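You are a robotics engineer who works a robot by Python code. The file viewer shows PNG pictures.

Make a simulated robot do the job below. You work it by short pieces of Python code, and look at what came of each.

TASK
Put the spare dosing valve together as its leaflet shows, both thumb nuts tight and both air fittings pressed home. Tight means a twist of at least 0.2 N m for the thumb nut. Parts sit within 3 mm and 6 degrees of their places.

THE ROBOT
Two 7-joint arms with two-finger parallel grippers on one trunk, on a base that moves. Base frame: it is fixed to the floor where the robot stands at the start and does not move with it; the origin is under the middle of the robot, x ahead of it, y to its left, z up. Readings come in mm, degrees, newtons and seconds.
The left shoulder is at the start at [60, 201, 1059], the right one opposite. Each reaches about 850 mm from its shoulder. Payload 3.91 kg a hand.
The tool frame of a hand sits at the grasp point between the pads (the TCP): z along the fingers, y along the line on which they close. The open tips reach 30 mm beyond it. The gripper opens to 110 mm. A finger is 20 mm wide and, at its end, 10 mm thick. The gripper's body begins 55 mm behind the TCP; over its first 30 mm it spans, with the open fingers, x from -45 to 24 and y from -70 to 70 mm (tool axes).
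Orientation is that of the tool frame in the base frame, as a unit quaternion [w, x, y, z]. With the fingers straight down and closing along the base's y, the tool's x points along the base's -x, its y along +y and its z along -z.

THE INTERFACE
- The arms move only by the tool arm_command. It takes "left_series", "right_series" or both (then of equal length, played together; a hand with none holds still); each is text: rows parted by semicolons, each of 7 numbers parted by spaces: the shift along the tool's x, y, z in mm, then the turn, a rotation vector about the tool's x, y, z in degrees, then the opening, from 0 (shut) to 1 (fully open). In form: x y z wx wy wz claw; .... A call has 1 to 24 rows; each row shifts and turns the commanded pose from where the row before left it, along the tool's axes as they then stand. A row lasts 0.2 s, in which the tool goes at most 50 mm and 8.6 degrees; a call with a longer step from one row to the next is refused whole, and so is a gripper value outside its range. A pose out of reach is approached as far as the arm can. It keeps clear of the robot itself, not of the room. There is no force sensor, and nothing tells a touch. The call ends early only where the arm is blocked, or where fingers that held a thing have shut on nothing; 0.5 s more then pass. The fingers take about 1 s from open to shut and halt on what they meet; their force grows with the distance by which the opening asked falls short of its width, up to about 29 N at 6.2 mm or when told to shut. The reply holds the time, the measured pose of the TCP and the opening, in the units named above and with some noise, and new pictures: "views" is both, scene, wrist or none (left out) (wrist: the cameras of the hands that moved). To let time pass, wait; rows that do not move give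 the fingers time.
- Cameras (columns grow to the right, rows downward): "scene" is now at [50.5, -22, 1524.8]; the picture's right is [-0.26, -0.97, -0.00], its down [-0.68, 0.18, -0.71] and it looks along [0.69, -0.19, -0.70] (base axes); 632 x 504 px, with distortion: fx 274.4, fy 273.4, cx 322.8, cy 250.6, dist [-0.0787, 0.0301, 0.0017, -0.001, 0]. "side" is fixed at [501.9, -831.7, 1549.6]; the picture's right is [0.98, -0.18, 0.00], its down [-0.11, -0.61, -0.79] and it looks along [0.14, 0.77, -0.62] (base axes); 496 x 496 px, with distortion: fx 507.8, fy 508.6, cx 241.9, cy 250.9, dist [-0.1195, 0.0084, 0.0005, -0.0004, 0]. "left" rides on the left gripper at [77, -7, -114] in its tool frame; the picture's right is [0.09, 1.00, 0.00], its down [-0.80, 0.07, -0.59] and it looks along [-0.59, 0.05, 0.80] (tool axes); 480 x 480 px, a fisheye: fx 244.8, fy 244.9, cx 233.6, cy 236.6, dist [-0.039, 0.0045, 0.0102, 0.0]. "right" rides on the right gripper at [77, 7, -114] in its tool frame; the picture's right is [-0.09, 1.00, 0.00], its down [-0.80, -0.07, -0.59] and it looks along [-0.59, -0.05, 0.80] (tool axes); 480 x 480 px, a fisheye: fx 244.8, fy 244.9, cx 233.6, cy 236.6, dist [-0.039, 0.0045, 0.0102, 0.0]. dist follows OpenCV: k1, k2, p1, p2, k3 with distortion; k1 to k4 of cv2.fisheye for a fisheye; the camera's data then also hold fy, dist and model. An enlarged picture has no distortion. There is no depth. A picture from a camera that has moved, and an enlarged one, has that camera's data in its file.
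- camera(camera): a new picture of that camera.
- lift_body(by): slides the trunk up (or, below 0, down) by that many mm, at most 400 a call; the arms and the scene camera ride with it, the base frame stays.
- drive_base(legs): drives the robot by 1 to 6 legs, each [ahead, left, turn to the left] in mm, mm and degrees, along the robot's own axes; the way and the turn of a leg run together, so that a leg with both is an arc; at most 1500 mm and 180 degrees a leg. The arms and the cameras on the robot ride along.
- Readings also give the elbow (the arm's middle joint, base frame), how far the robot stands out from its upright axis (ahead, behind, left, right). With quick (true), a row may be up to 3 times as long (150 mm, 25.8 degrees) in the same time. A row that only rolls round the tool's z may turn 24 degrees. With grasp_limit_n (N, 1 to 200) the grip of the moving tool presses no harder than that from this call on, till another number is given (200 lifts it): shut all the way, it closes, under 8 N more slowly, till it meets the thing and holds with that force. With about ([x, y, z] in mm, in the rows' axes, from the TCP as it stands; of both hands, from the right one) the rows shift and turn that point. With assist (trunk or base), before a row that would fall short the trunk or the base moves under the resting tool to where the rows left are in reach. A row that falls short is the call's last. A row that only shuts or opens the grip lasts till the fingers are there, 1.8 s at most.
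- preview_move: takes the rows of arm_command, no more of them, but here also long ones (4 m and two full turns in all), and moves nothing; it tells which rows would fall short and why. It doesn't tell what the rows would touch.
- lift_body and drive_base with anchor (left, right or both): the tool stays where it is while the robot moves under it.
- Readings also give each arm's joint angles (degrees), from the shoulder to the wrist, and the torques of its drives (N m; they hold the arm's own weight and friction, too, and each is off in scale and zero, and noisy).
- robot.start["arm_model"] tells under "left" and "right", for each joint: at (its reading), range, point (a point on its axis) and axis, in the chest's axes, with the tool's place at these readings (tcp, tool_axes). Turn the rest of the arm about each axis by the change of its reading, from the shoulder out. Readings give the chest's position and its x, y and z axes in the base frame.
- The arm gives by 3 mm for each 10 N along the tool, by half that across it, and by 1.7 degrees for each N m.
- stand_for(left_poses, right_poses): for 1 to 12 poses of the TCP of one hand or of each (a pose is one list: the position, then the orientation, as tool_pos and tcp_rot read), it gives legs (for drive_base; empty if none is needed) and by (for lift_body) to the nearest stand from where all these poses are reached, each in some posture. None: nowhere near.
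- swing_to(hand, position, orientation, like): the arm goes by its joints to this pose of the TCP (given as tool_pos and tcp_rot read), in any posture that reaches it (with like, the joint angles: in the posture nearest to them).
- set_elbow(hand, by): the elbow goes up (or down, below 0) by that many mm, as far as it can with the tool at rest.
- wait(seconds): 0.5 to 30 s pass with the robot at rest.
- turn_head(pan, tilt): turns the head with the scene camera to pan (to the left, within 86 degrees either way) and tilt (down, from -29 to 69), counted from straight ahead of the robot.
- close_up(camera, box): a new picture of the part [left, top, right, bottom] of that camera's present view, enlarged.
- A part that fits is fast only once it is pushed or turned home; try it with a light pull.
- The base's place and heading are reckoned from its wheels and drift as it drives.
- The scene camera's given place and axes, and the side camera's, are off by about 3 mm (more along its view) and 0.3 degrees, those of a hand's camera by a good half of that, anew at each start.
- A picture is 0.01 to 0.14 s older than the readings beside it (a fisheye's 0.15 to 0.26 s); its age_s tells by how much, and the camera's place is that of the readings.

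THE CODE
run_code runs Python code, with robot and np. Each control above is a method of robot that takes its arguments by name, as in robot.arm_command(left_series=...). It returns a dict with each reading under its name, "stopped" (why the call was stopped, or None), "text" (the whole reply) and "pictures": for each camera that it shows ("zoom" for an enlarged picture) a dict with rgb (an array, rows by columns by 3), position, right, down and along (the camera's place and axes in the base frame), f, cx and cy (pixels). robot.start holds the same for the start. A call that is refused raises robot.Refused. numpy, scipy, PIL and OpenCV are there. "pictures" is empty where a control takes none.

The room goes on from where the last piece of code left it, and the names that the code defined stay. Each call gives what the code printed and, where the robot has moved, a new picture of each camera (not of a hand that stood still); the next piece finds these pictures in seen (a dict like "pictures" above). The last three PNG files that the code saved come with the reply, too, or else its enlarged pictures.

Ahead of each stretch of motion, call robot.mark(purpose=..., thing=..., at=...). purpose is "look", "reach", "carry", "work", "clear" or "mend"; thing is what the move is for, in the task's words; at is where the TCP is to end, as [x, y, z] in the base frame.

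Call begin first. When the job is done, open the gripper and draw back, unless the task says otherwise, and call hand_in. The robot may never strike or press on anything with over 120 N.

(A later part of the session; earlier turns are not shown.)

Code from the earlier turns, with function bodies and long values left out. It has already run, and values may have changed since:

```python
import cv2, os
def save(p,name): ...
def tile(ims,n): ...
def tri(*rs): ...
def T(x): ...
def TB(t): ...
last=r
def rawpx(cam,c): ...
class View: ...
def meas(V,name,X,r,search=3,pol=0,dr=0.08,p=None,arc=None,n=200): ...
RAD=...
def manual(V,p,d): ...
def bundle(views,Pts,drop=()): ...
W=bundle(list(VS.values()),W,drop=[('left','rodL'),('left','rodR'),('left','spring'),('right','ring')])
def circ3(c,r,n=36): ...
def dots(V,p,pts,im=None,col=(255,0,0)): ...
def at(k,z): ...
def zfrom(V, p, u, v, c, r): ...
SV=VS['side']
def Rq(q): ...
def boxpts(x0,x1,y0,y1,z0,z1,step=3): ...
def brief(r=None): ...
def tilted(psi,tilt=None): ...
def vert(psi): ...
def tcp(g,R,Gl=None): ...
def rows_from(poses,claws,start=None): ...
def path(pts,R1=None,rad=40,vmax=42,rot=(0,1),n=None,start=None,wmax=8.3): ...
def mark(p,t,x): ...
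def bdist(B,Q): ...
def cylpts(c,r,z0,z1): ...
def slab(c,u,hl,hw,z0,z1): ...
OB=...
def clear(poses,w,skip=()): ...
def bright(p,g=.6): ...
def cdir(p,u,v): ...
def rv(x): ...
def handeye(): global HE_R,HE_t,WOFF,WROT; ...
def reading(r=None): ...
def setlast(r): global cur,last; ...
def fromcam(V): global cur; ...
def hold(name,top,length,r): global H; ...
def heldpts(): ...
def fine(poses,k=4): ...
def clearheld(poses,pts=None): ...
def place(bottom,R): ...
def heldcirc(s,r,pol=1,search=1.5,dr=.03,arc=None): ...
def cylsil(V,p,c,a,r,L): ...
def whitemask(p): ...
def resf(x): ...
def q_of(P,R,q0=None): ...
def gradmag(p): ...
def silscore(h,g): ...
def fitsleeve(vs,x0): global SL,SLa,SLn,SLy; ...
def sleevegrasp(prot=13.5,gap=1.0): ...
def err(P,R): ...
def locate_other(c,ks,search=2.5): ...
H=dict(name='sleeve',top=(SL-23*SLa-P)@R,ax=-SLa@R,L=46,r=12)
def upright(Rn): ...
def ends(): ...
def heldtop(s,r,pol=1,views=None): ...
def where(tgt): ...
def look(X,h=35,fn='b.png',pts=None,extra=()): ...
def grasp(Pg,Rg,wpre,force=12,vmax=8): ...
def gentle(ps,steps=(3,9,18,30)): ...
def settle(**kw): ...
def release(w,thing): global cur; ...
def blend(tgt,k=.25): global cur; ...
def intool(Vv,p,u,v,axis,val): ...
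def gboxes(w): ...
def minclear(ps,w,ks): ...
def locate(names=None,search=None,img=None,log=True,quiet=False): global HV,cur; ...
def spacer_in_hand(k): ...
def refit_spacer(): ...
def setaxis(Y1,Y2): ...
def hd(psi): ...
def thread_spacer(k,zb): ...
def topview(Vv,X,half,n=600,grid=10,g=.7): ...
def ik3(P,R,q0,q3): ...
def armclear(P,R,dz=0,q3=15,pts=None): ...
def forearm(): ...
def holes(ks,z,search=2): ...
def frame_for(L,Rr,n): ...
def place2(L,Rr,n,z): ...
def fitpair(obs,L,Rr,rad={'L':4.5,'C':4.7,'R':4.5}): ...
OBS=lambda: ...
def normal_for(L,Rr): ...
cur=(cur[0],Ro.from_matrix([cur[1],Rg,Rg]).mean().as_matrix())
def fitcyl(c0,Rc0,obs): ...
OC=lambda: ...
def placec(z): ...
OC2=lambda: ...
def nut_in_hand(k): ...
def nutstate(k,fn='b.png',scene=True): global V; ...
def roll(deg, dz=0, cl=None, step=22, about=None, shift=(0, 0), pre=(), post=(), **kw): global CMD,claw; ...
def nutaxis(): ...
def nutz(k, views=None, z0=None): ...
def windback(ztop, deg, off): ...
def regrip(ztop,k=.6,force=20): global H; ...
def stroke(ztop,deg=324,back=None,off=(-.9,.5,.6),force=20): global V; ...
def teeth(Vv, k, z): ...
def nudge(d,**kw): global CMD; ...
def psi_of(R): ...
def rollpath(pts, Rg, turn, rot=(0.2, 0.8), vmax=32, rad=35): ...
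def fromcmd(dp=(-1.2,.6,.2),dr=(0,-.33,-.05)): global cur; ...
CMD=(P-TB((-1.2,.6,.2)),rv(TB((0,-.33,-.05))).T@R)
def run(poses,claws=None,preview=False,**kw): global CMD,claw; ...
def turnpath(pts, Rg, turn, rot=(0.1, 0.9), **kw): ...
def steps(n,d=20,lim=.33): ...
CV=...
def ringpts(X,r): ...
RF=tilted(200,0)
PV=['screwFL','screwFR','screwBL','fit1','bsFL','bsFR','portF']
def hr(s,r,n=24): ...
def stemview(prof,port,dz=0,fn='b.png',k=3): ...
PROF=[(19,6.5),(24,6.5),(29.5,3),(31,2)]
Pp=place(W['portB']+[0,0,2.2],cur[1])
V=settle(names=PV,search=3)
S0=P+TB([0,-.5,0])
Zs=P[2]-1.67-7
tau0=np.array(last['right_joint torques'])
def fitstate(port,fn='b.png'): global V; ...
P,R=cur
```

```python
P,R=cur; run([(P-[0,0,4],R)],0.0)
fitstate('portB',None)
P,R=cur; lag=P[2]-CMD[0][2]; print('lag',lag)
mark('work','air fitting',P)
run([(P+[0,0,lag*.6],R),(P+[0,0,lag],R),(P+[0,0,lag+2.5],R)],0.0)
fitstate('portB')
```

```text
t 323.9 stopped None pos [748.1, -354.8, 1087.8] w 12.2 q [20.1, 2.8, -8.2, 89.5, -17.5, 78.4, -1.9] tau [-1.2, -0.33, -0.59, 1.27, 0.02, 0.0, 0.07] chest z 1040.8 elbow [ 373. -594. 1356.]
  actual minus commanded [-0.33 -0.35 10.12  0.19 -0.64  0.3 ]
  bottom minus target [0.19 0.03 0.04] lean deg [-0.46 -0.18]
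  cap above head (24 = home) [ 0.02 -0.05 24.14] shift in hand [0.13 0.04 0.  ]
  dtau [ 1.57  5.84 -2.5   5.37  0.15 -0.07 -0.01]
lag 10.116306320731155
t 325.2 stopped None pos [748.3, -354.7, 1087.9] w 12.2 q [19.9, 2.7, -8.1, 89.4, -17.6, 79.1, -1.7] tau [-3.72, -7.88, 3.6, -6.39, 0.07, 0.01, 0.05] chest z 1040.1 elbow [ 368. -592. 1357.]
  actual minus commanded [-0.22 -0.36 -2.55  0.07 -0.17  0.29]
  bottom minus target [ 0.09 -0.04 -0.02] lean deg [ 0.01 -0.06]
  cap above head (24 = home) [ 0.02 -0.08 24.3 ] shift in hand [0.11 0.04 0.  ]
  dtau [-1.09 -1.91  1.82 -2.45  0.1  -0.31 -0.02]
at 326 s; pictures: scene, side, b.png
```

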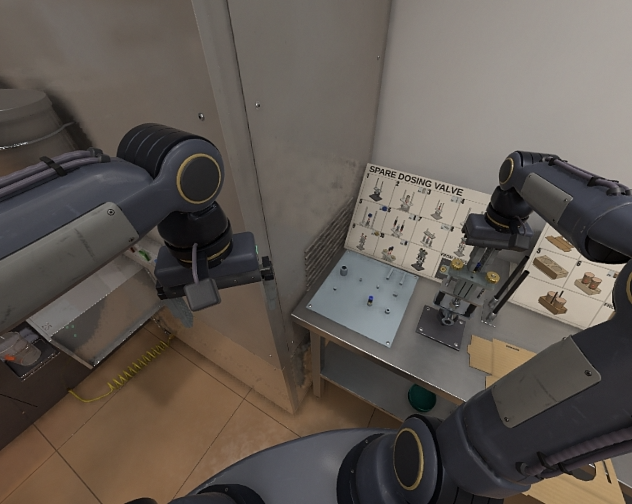

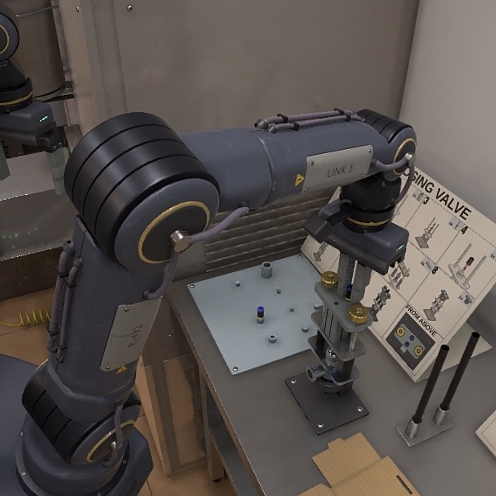

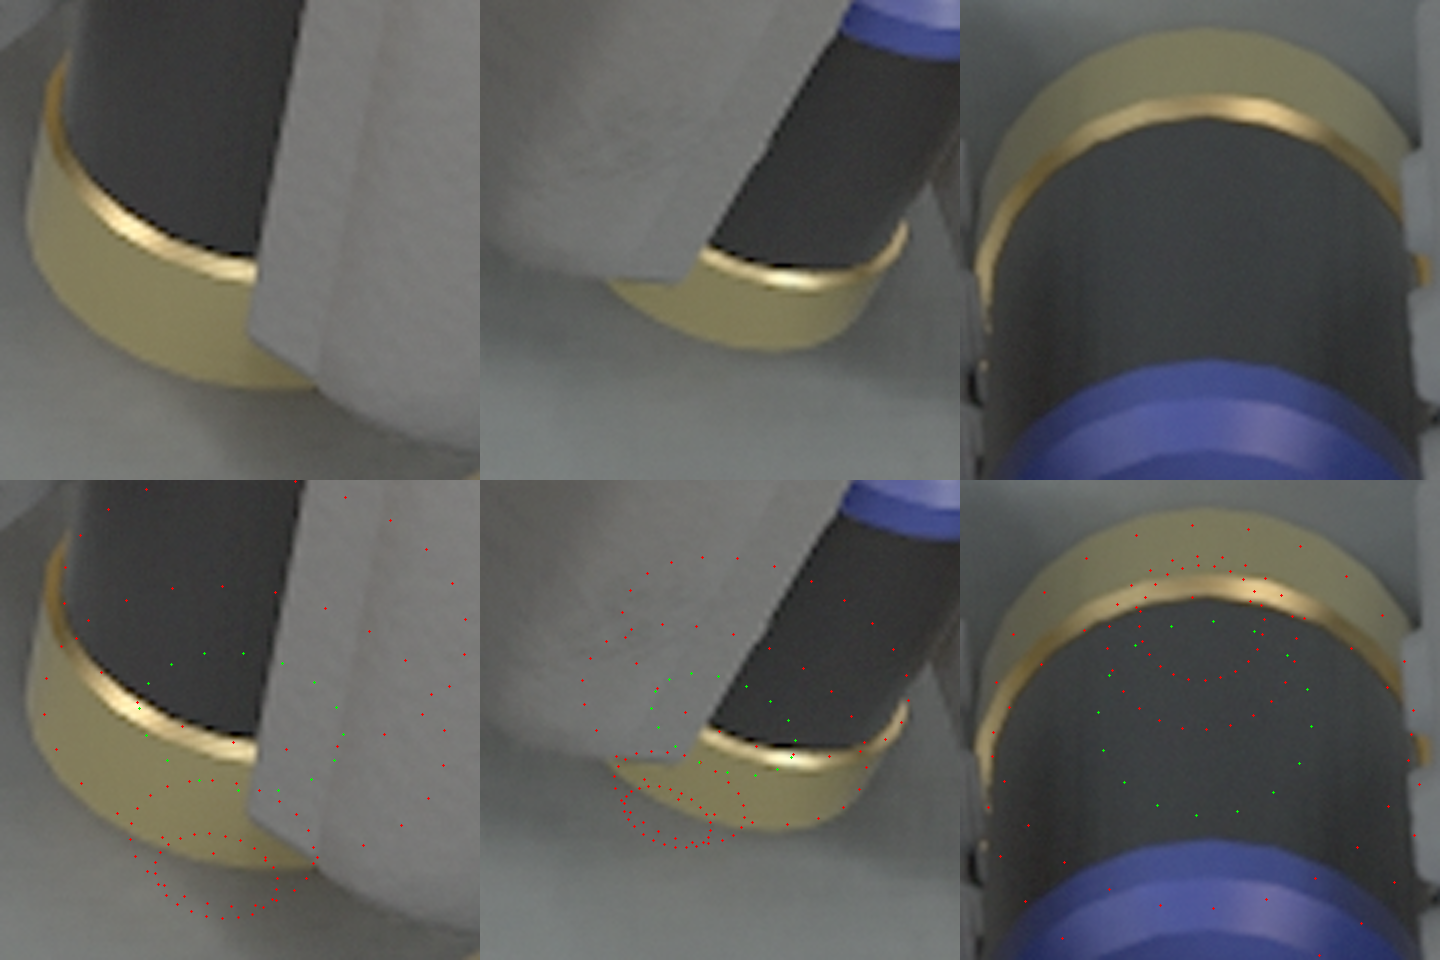

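```python
W['capB']=W['portB']+[0,0,24.1]; RAD['capB']=(2.98,1)
OB['capB']=np.vstack([ringpts(W['portB']+[0,0,z],6.8) for z in np.linspace(0,24,9)])
release(20,'air fitting'); cur=(cur[0]+[0,0,2.3],cur[1]); P,R=cur
Pg=at('fit1',875.6); Pa=Pg+TB([-.8,-1.6,.8])
pre=[(P+[0,0,s],R) for s in (6,17,29)]
ps=pre+path([at(P,1132)+TB([0,10,0]),at('fit1',1132),at(Pa,930),Pa],RF,rad=60,rot=(.03,.7),start=pre[-1])
ws=np.interp(np.arange(len(ps)),[0,3,8,len(ps)],[20,20,28,28])
clear(fine(ps[:4]),20); clear(fine(ps)[20:],28); print(len(ps))
mark('reach','air fitting',Pg); run(ps,list(ws/110))
MV=['screwFL','screwFR','screwBL','screwBR','bsFL','bsBL','bsFR']
V=settle(names=MV+['fit1'],search=4,img='c.png'); err(Pg,RF)
X=at('fit1',850); pts=np.vstack([ringpts(at('fit1',863.28),2.96),ringpts(at('fit1',844.4),6.5)])
look(X,25,pts=pts,extra=[dots(CV,CV.shot(X,25),pts),SV.shot(W['portB']+[0,0,10],25)['rgb']])
```

```text
t 326.5 stopped None pos [746.5, -353.2, 1091.9] w 20.1 q [19.8, 2.6, -8.1, 89.1, -17.6, 79.5, -1.7] tau [-2.58, -5.71, 1.76, -4.11, -0.04, -0.06, 0.04] chest z 1040.5 elbow [ 368. -592. 1357.]
  clearance {'capB': 3.2, 'nutR': 3.8, 'nutL': 6.6, 'head': 10.5, 'rodR': 13.0, 'rodL': 15.9}
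  clearance {'fit1': 5.3, 'mat': 19.1, 'capB': 31.2, 'nutL': 33.4, 'rodL': 33.5, 'head': 49.3}
16
t 330.2 stopped None pos [666.9, -164.0, 874.5] w 28.6 q [9.0, 32.6, 0.1, 101.3, -28.1, 46.4, 35.0] tau [-4.39, -9.46, 2.11, -2.64, -0.12, -0.1, 0.01] chest z 1039.1 elbow [ 491. -480. 1294.]
  locate 5 pts, worst 0.04 dropped [] minus reading [-2.84 -0.25  2.07] [ 0.05 -0.04 -0.14]
  actual minus commanded [ 1.1  -2.41  0.34  0.   -0.22  0.3 ]
  pose error [ 0.91 -3.7   1.27] [-0.06 -0.05  0.01]
at 331 s; pictures: scene, right, side, c.png, b.png
```

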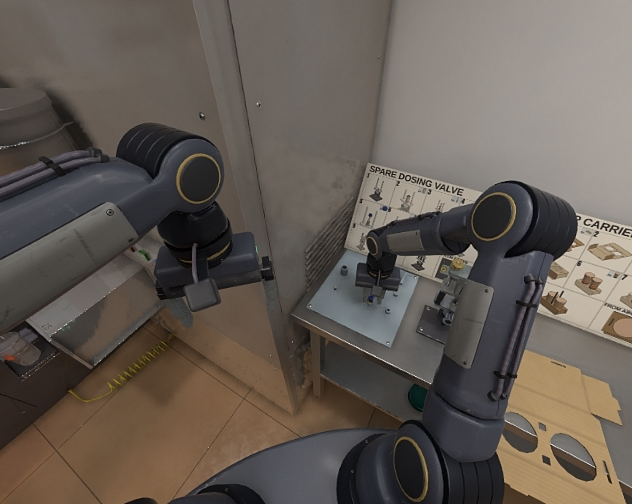

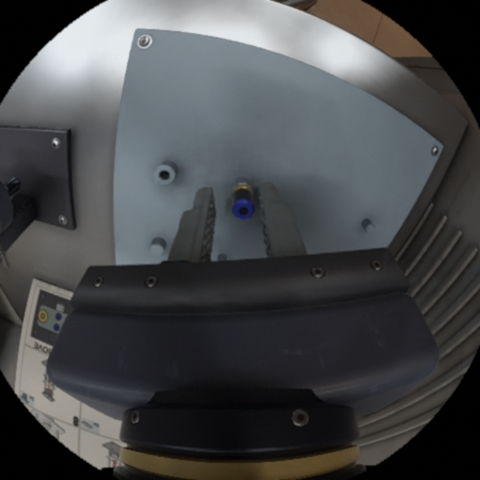

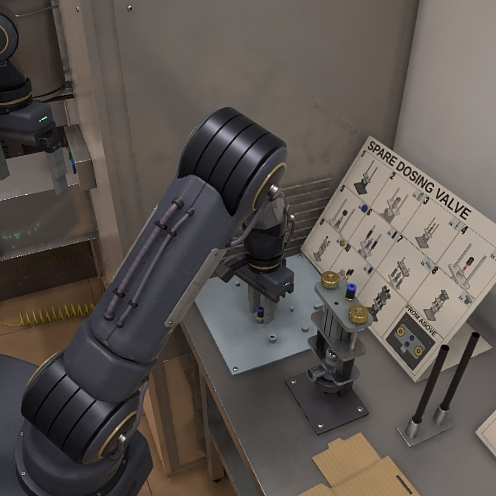

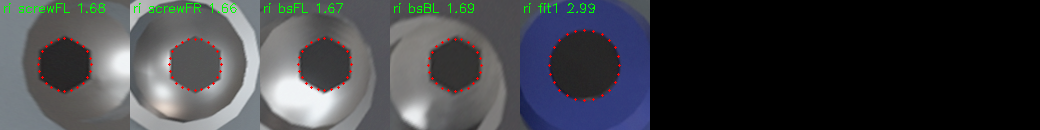

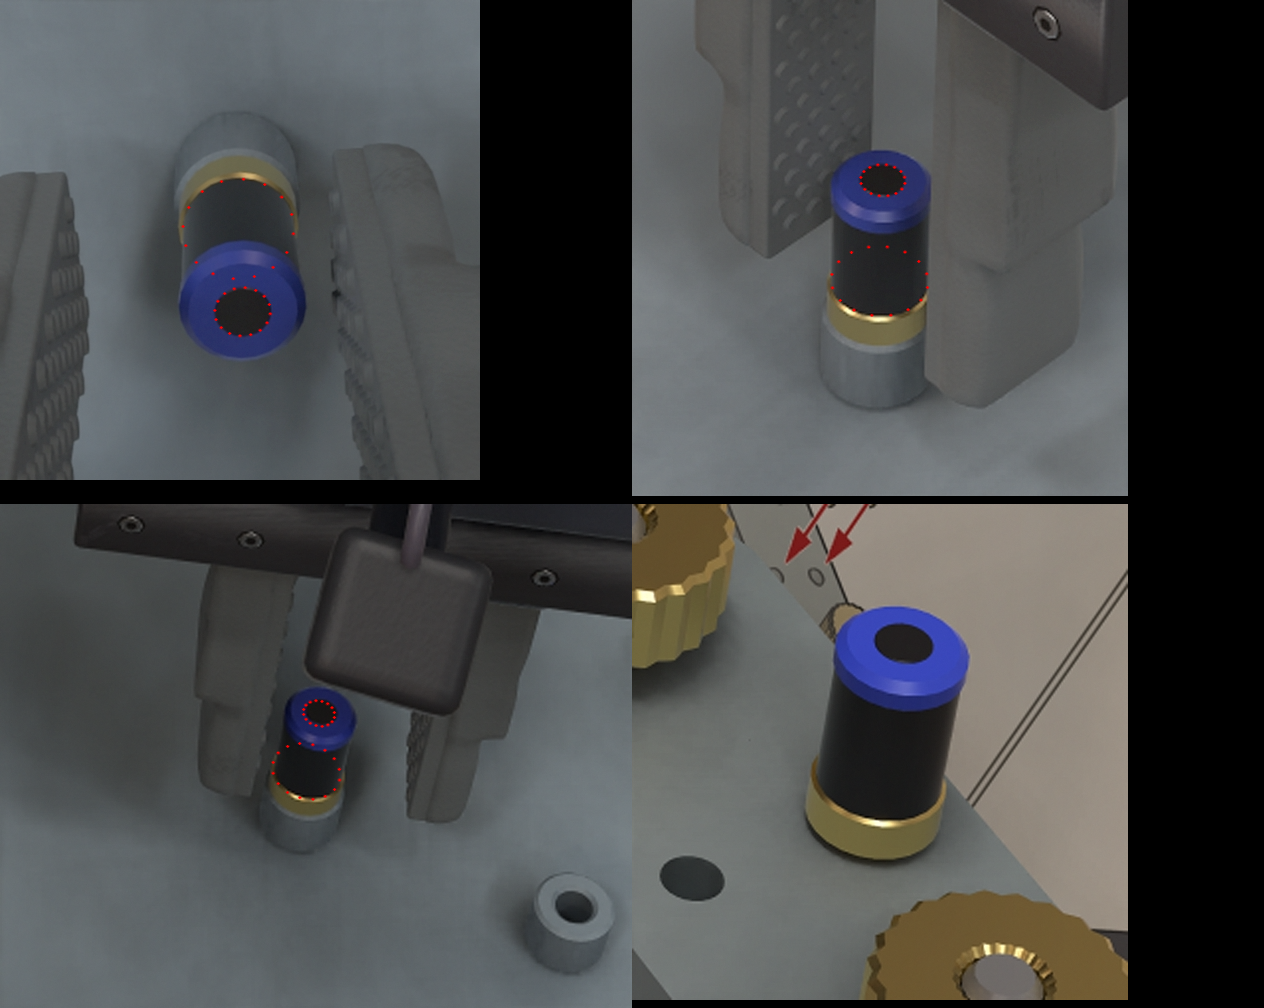

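```python
def capz(port,views):
    out=[]; rs=[]; ims=[]
    for Vv in views:
        X=W[port]+[0,0,24.3]; Y,rr,sc,im=meas(Vv,'held',X,2.98,search=3,pol=1,dr=.03); rs.append((Vv.o,Vv.obs.pop('held')@Vv.R)); o=Vv.o; d=Y-o; ims.append(im)
        t=(W[port]-o)[:2]@d[:2]/(d[:2]@d[:2]); print(' ',port,Vv.cam,'cap above head',T(o+t*d-W[port]),'r',round(rr,2),'score',round(sc,2))
    if len(rs)==2: Z,e=tri(*rs); print('   stereo',T(Z-W[port]),e)
    return ims
ims=capz('portB',[SV])
p=SV.shot(W['portB']+[0,0,10],20); pts2=np.vstack([ringpts(W['portB'],6.9),ringpts(W['portB']+[0,0,24],3)])
save(cv2.resize(dots(SV,p,pts2,im=bright(p,.7)),None,fx=2,fy=2,interpolation=cv2.INTER_CUBIC),'b.png')
```

```text
portB side cap above head [-0.11  0.09 25.37] r 3.02 score 1.24
at 331 s; pictures: b.png
```

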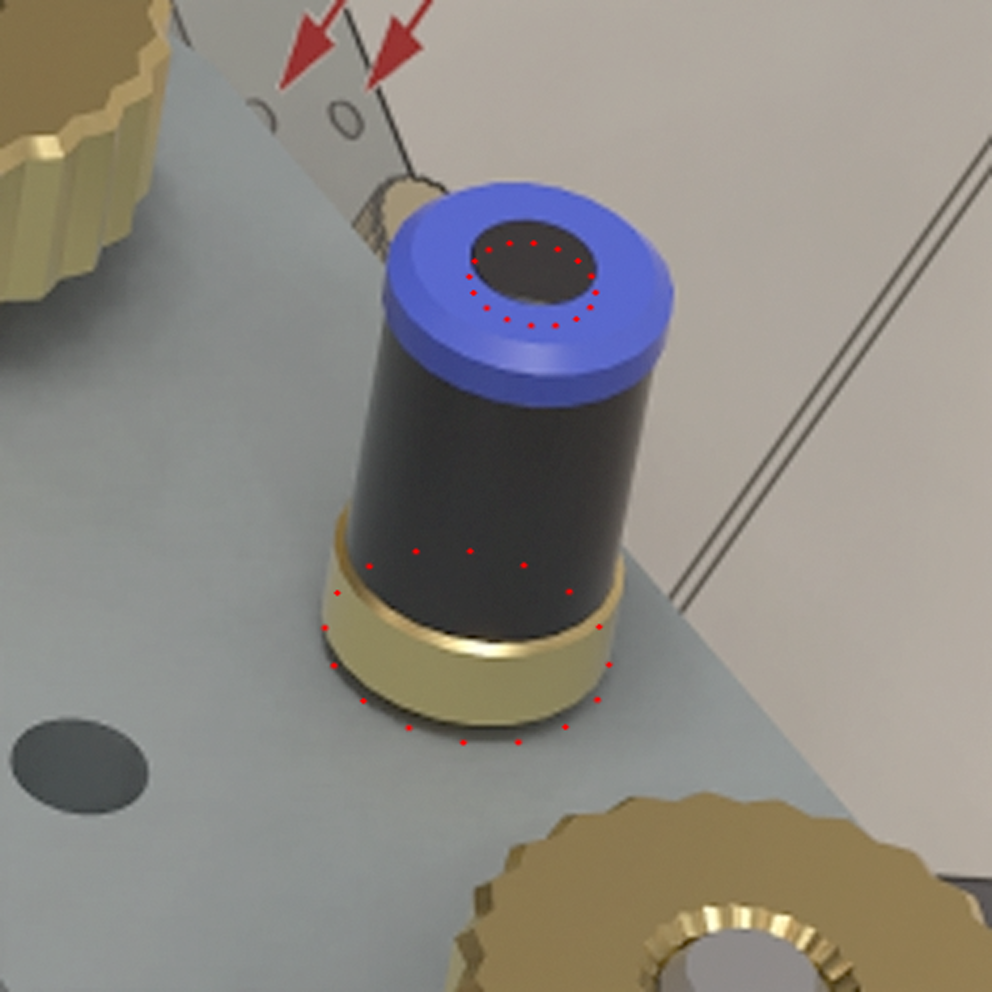

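```python
blend(Pg,.2); mark('reach','air fitting',Pg); grasp(Pg,RF,24,force=200)
V=settle(names=MV,search=3); err(Pg,RF)
hold('fit1',W['fit1'],31,6.5); print(H)
d,ims=heldtop(0,2.96,1,(HV,CV))
X=at('fit1',850); look(X,25,pts=pts,extra=[dots(CV,CV.shot(X,25),pts),tile(ims,2)])
```

```text
clearance {'fit1': 1.8, 'mat': 18.3, 'pegs': 53.1, 'peg2': 56.8, 'peg1': 85.4, 'flange': 87.6}
t 331.8 stopped None pos [666.0, -160.1, 873.3] w 12.0 q [8.4, 33.0, 0.0, 101.4, -28.4, 45.8, 35.8] tau [-4.51, -8.99, 2.31, -2.75, 0.03, -0.01, 0.01] chest z 1039.1 elbow [ 492. -474. 1295.]
  locate 4 pts, worst 0.02 dropped [] minus reading [-4.   -0.22  1.93] [ 0.17 -0.09 -0.23]
  actual minus commanded [ 0.48 -1.13 -0.03  0.08 -0.56  0.34]
  pose error [-0.42  0.55 -0.37] [ 0.07 -0.33  0.04]
{'name': 'fit1', 'top': array([-0.14, -0.65, 11.95]), 'ax': array([-0.01, -0.  , -1.  ]), 'L': 31, 'r': 6.5}
  held circle: stereo minus model [-2.37 -0.19  3.25] [0.14, 0.14]
at 332 s; pictures: scene, right, side, b.png
```

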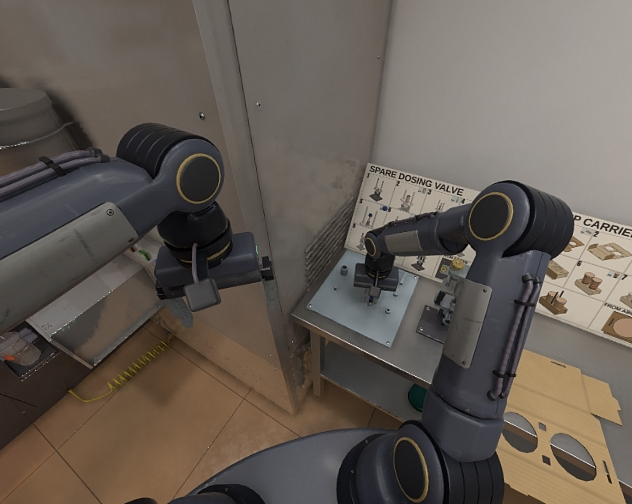

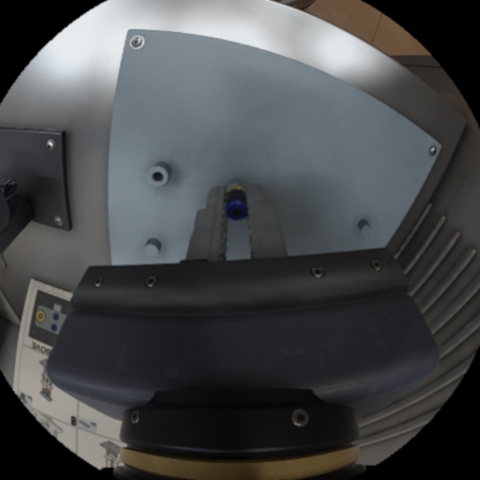

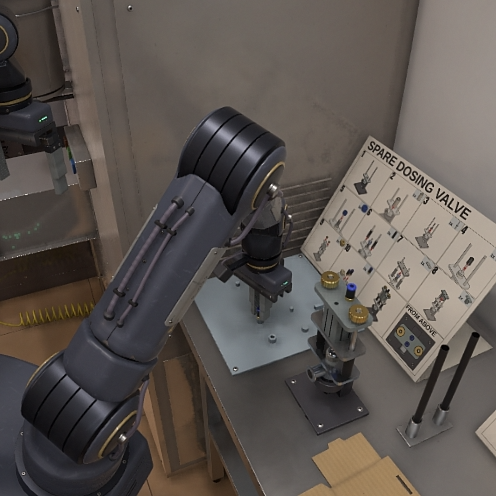

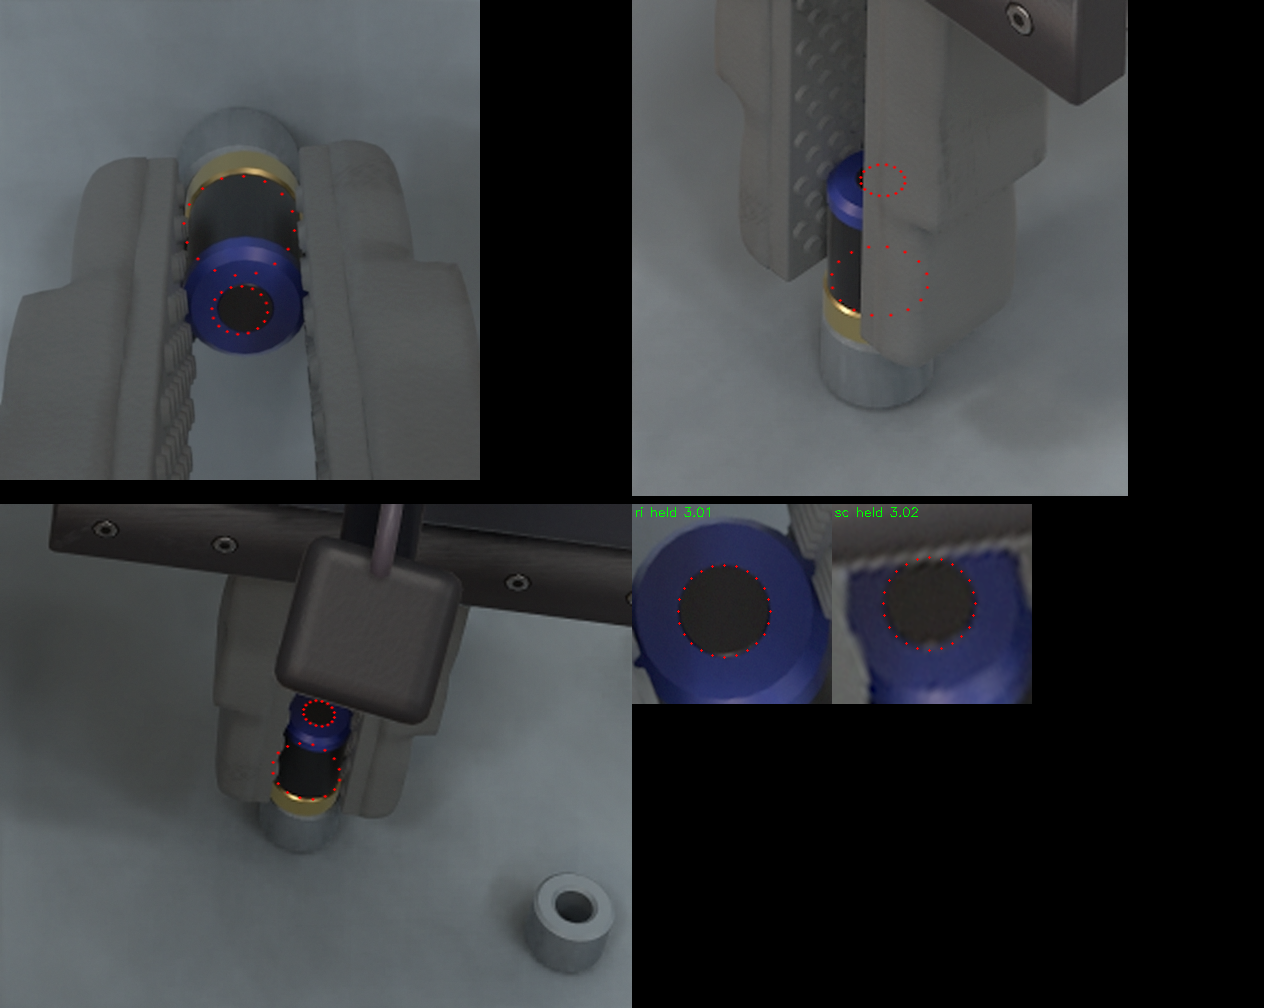

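```python
Y,_=heldcirc(0,2.98); P,R=cur; H['top']=(Y-P)@R
Ru=upright(RF); Pp=place(W['portF']+[0,0,5],Ru)+TB([.3,0,0])
ps=path([at(P,980),at(P,1138),at(Pp,1138),Pp],Ru,rad=55,rot=(.1,.7))
ps=gentle(ps,(3,9,18,30))
clear(fine(ps),12.2); clearheld(ps); print(len(ps),[np.round(T(p-at('bore',0))).tolist() for p,_ in ps[-8:]])
mark('carry','air fitting',Pp); run(ps,0.0)
PV=['screwFL','screwFR','screwBL','bsFL','bsFR','nL','nR']
W['nL']=at('rodL',1067.9-.92); W['nR']=at('rodR',1067.55-.92); RAD['nL']=RAD['nR']=(4.25,0)
V=settle(names=PV,search=3,img='c.png'); where(W['portF']); heldcirc(0,2.98); PROF=[(19.3,6.9),(24,6.9),(29.5,3),(31.5,2)]; stemview(PROF,W['portF'])
```

```text
held circle at 0 shift [-0.46  0.51  0.  ] r 3.01
  clearance {'capB': 3.4, 'nutL': 7.8, 'nutR': 9.9, 'rodL': 16.7, 'head': 17.5, 'mat': 18.6}
  load clearance {'head': 4.7, 'capB': 8.6, 'nutL': 18.0, 'nutR': 19.7, 'rodL': 24.9}
17 [[-30.0, 200.0, 1112.0], [-27.0, 170.0, 1136.0], [-23.0, 131.0, 1138.0], [-19.0, 92.0, 1138.0], [-16.0, 53.0, 1138.0], [-12.0, 15.0, 1134.0], [-11.0, -0.0, 1113.0], [-11.0, -0.0, 1100.0]]
t 336.1 stopped None pos [728.5, -356.6, 1098.1] w 12.0 q [17.2, -0.6, -8.7, 91.7, -18.4, 80.3, 0.1] tau [-2.45, -5.08, 2.04, -4.36, -0.04, -0.05, 0.05] chest z 1038.1 elbow [ 354. -604. 1354.]
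  locate 6 pts, worst 0.12 dropped [] minus reading [-3.54  1.33  0.71] [ 0.11 -0.11 -0.18]
  actual minus commanded [ 2.37 -0.37 -0.47 -0.01 -0.23  0.32]
  bottom minus target [2.9  0.87 4.63] lean deg [0.32 0.08]
  held circle at 0 shift [0.01 0.   0.  ] r 3.04
at 337 s; pictures: scene, right, side, c.png, b.png
```

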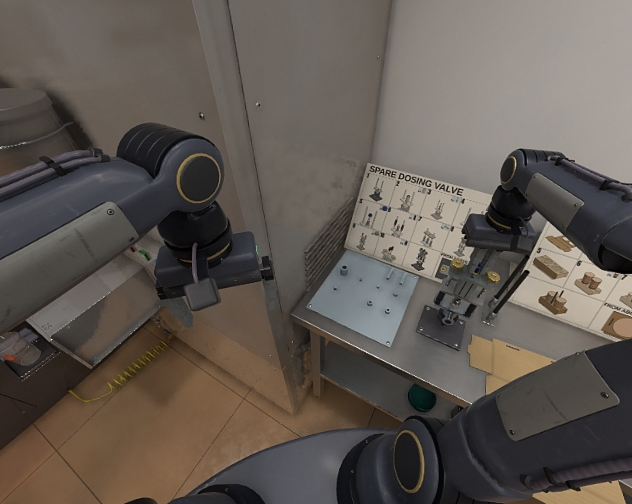

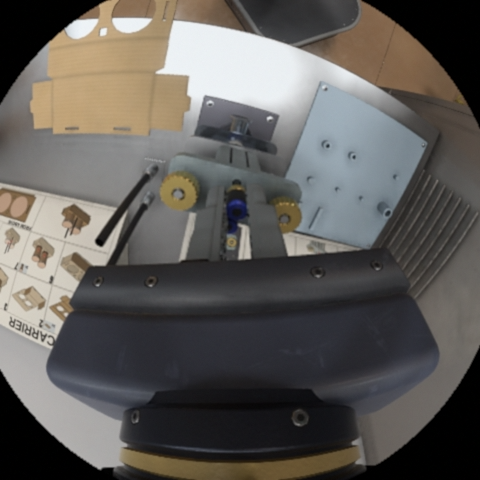

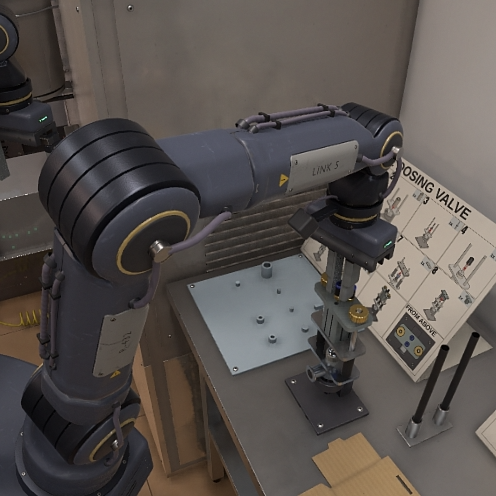

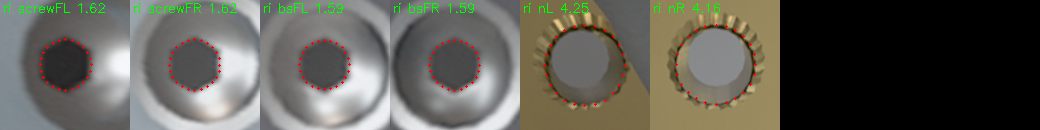

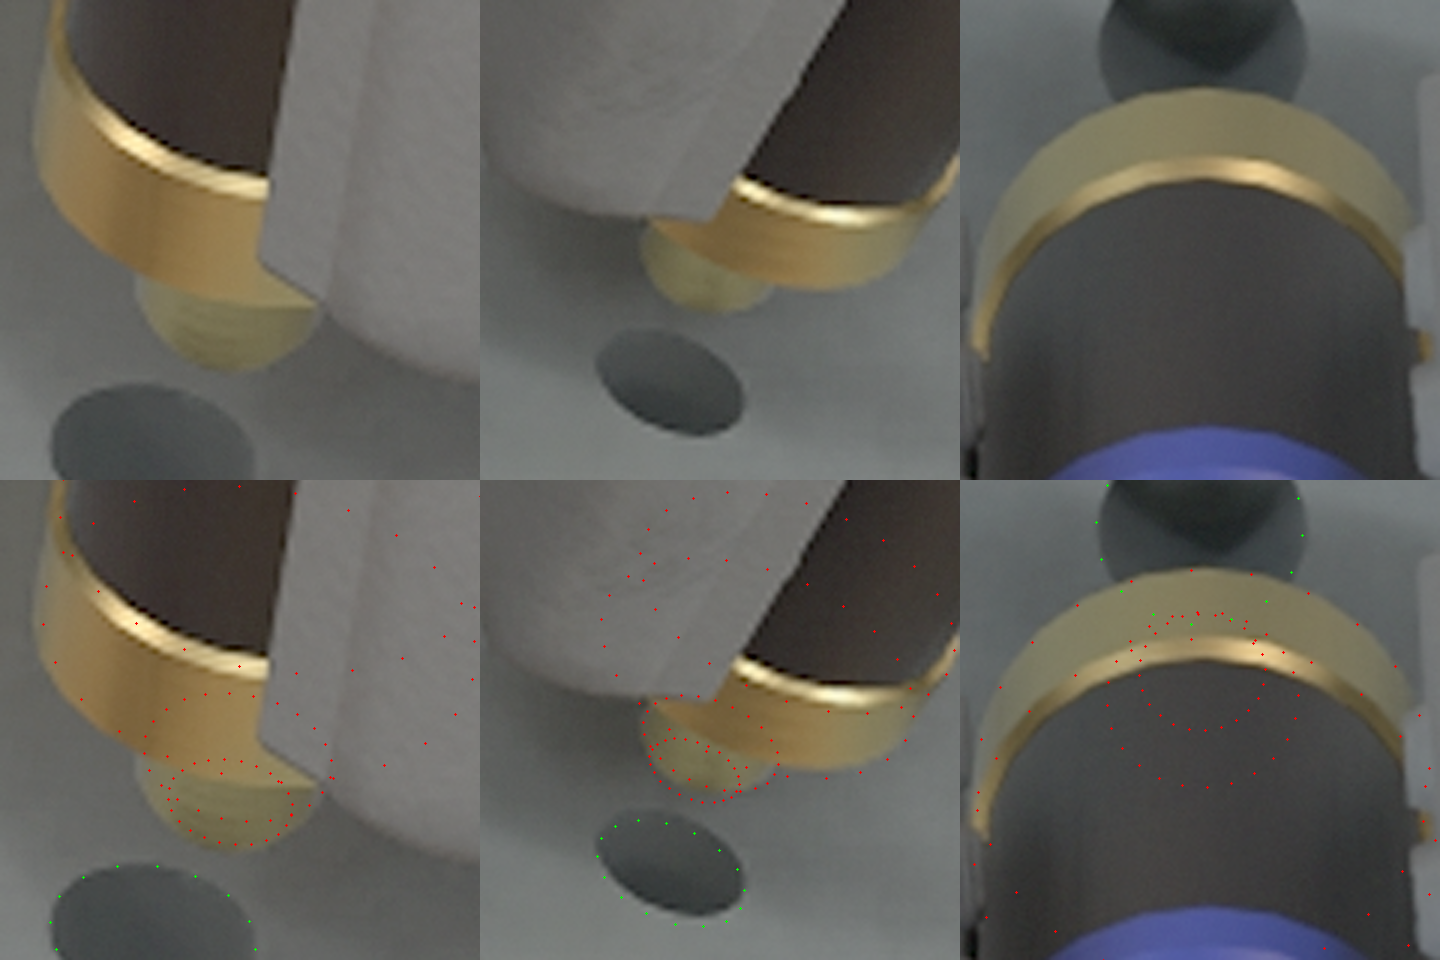

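```python
Pp=place(W['portF']+[0,0,2.3]+TB([.15,-.1,0]),cur[1]); blend(Pp,.27)
mark('carry','air fitting',Pp); run(path([Pp],n=1),0.0)
V=settle(names=PV,search=3); where(W['portF'])
CV=locate_other('scene',['screwFL','screwFR','screwBL','screwBR','bsBL','bsBR','bsFL','bsFR','nR','nL'],3)
stemview(PROF,W['portF'])
```

```text
t 337.1 stopped None pos [726.2, -356.8, 1096.2] w 12.0 q [17.2, -1.0, -8.7, 92.6, -18.5, 79.9, 0.4] tau [-2.29, -5.32, 1.85, -4.22, -0.09, -0.08, 0.04] chest z 1038.1 elbow [ 350. -604. 1357.]
  locate 5 pts, worst 0.1 dropped [] minus reading [-4.67 -0.48  1.66] [ 0.1  -0.14 -0.19]
  actual minus commanded [ 1.32  0.02  0.4  -0.02 -0.26  0.31]
  bottom minus target [-0.14  0.56  3.18] lean deg [0.29 0.09]
scene [ 0.03 -0.3   0.09  0.02  0.01  0.02] {'screwFL': 0.03, 'screwFR': 0.0, 'screwBL': 0.01, 'screwBR': 0.03, 'bsBL': 0.03, 'bsBR': 0.01, 'bsFL': 0.02, 'bsFR': 0.01, 'nR': 0.18, 'nL': 0.33}
at 338 s; pictures: scene, side, b.png
```

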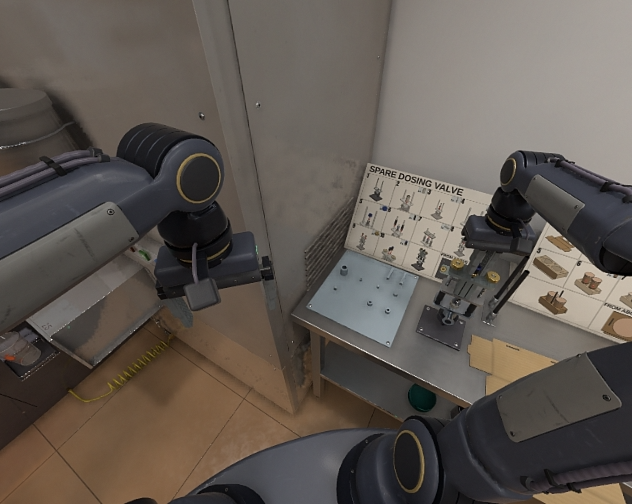

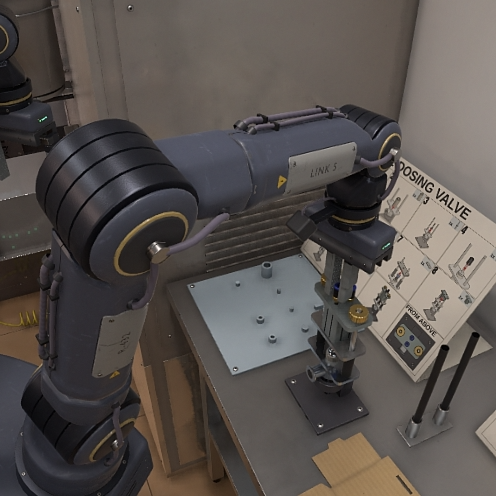

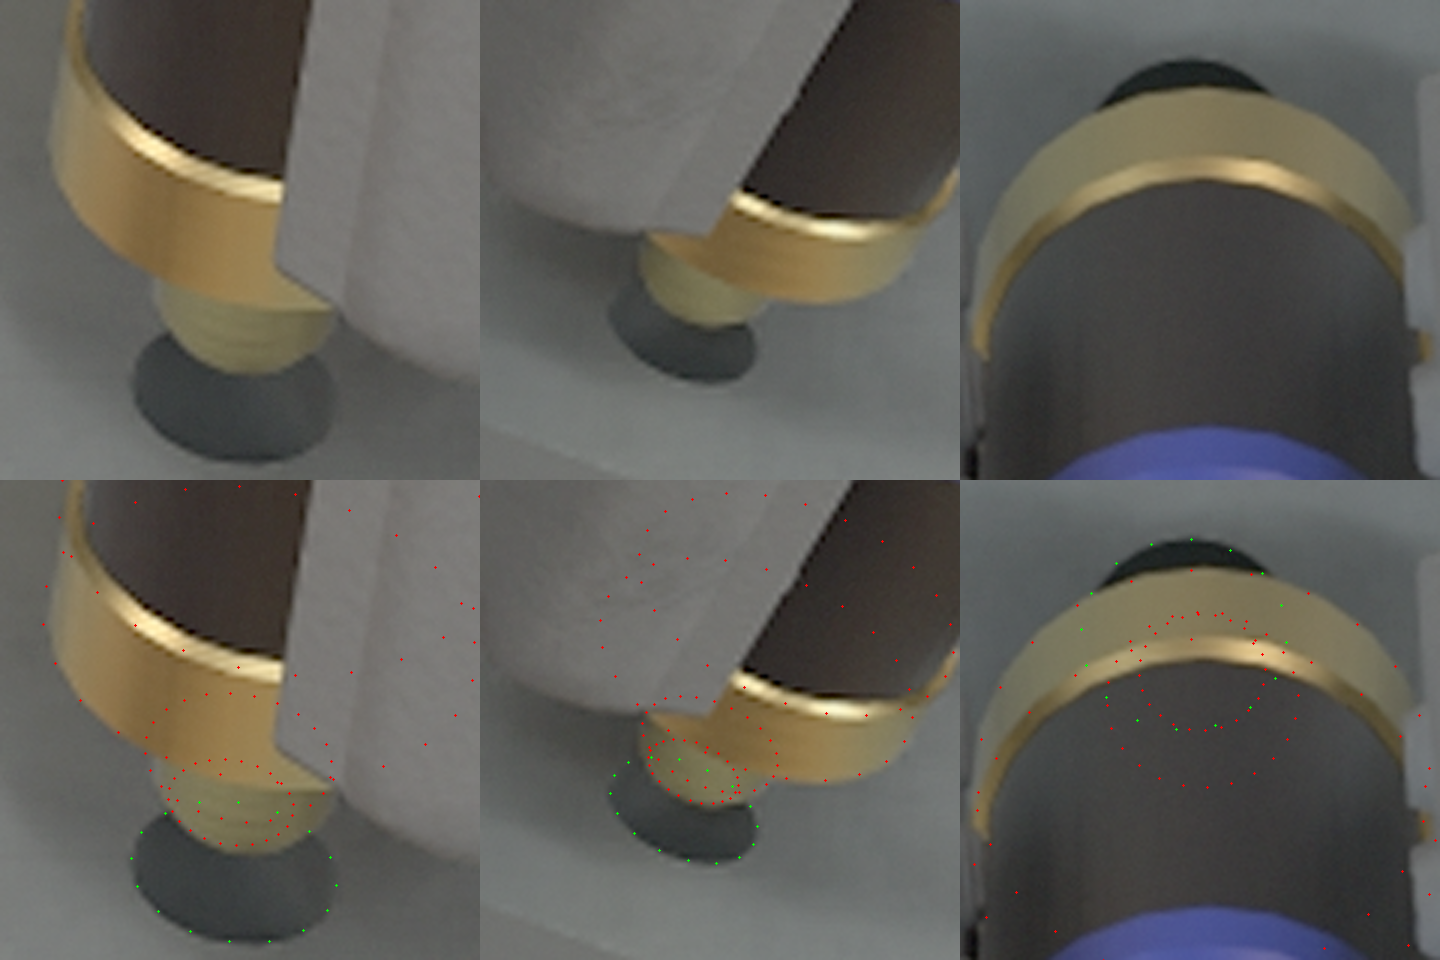

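```python
P,R=cur; S0=P+TB([0,-.5,0]); Zs=P[2]-3.0-7
mark('work','air fitting',at(S0,Zs))
tau0=np.array(last['right_joint torques'])
run([(S0-[0,0,2],R),(S0-[0,0,4.5],R),(S0-[0,0,7.5],R),(at(S0,Zs-.5),R)],0.0)
fitstate('portF',None)
P,R=cur
if P[2]-Zs<3:
    run([(P-[0,0,4],R),(P-[0,0,8],R),(P-[0,0,11],R)],0.0)
    fitstate('portF')
```

```text
t 338.6 stopped None pos [725.0, -358.5, 1089.5] w 12.0 q [17.4, -1.0, -8.9, 94.1, -18.6, 78.1, 0.5] tau [-2.15, -4.61, 1.68, -2.86, 0.2, 0.25, 0.04] chest z 1038.1 elbow [ 350. -604. 1357.]
  actual minus commanded [ 0.5   0.34  2.01 -0.03 -0.5   0.3 ]
  bottom minus target [-0.84  0.37  1.29] lean deg [0.06 0.11]
  cap above head (24 = home) [-0.18  0.62 24.33] shift in hand [0.07 0.03 0.  ]
  dtau [ 0.1   0.45 -0.16  1.33  0.22  0.39  0.  ]
t 340.0 stopped None pos [725.6, -359.1, 1087.4] w 12.0 q [17.5, -1.1, -9.0, 94.6, -18.7, 77.0, 0.5] tau [-1.24, 1.44, -0.25, 3.77, 0.69, 0.86, 0.07] chest z 1039.0 elbow [ 350. -604. 1357.]
  actual minus commanded [ 0.9   0.02 11.82  0.13 -1.21  0.23]
  bottom minus target [0.   0.18 0.1 ] lean deg [-0.66 -0.06]
  cap above head (24 = home) [-0.06  0.21 24.06] shift in hand [0.27 0.05 0.  ]
  dtau [ 1.31  6.38 -2.38  7.92  0.87  0.91  0.  ]
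at 340 s; pictures: scene, right, side, b.png
```

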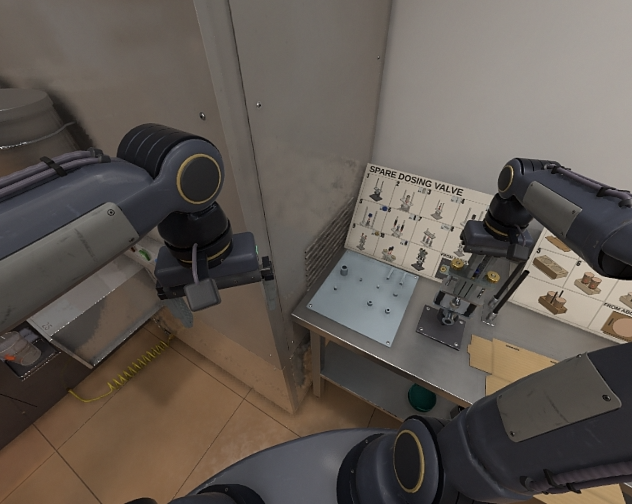

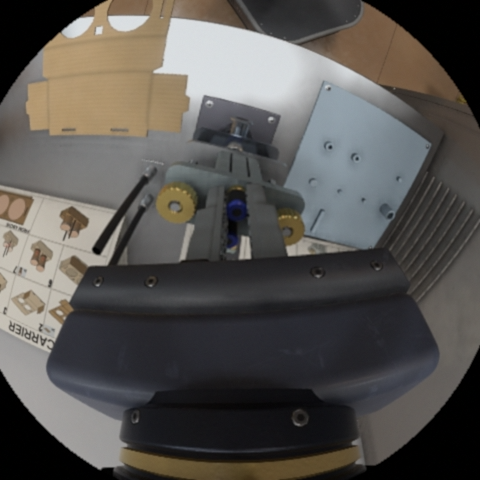

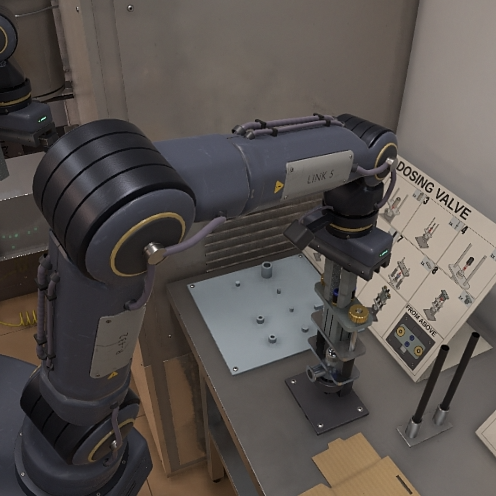

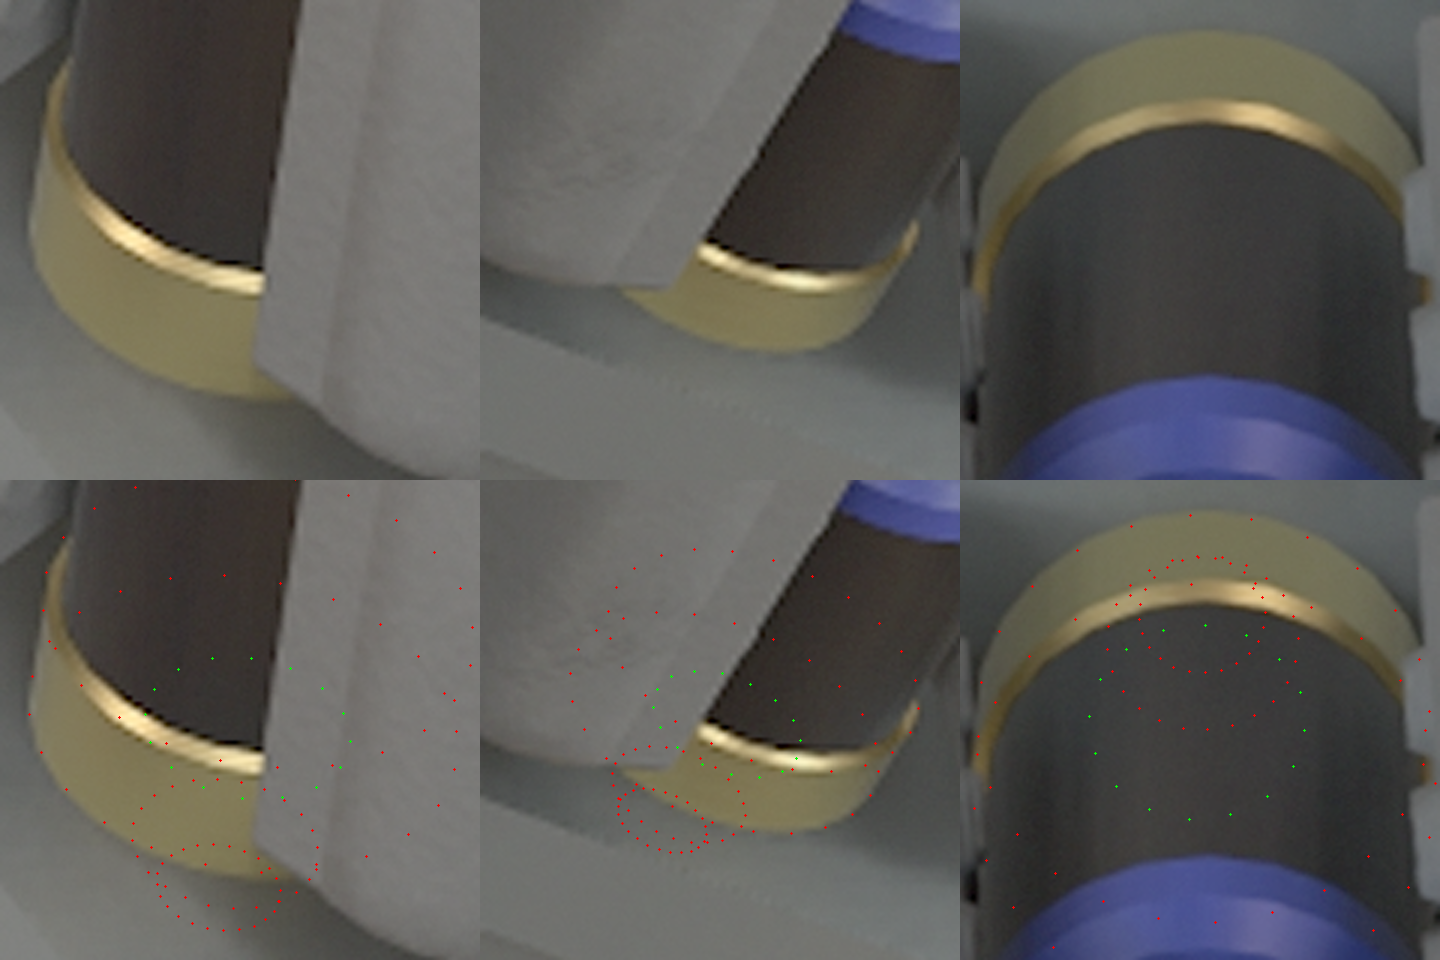

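```python
P,R=cur; lag=P[2]-CMD[0][2]; print('lag',lag)
mark('work','air fitting',P)
run([(P+[0,0,lag*.55],R),(P+[0,0,lag-1],R),(P+[0,0,lag+1.3],R)],0.0)
fitstate('portF')
```

```text
lag 11.820546449909443
t 341.4 stopped None pos [725.8, -359.0, 1087.4] w 12.0 q [17.3, -1.1, -9.0, 94.3, -18.7, 77.8, 0.6] tau [-3.51, -5.73, 3.65, -3.81, 0.39, 0.51, 0.08] chest z 1038.0 elbow [ 351. -602. 1354.]
  actual minus commanded [ 1.48 -0.04 -1.56 -0.03 -0.49  0.21]
  bottom minus target [ 0.32  0.03 -0.16] lean deg [0.07 0.11]
  cap above head (24 = home) [ 0.01 -0.03 24.85] shift in hand [0.25 0.04 0.  ]
  dtau [-0.72 -0.55  1.2   0.5   0.54  0.54  0.01]
at 342 s; pictures: scene, side, b.png
```

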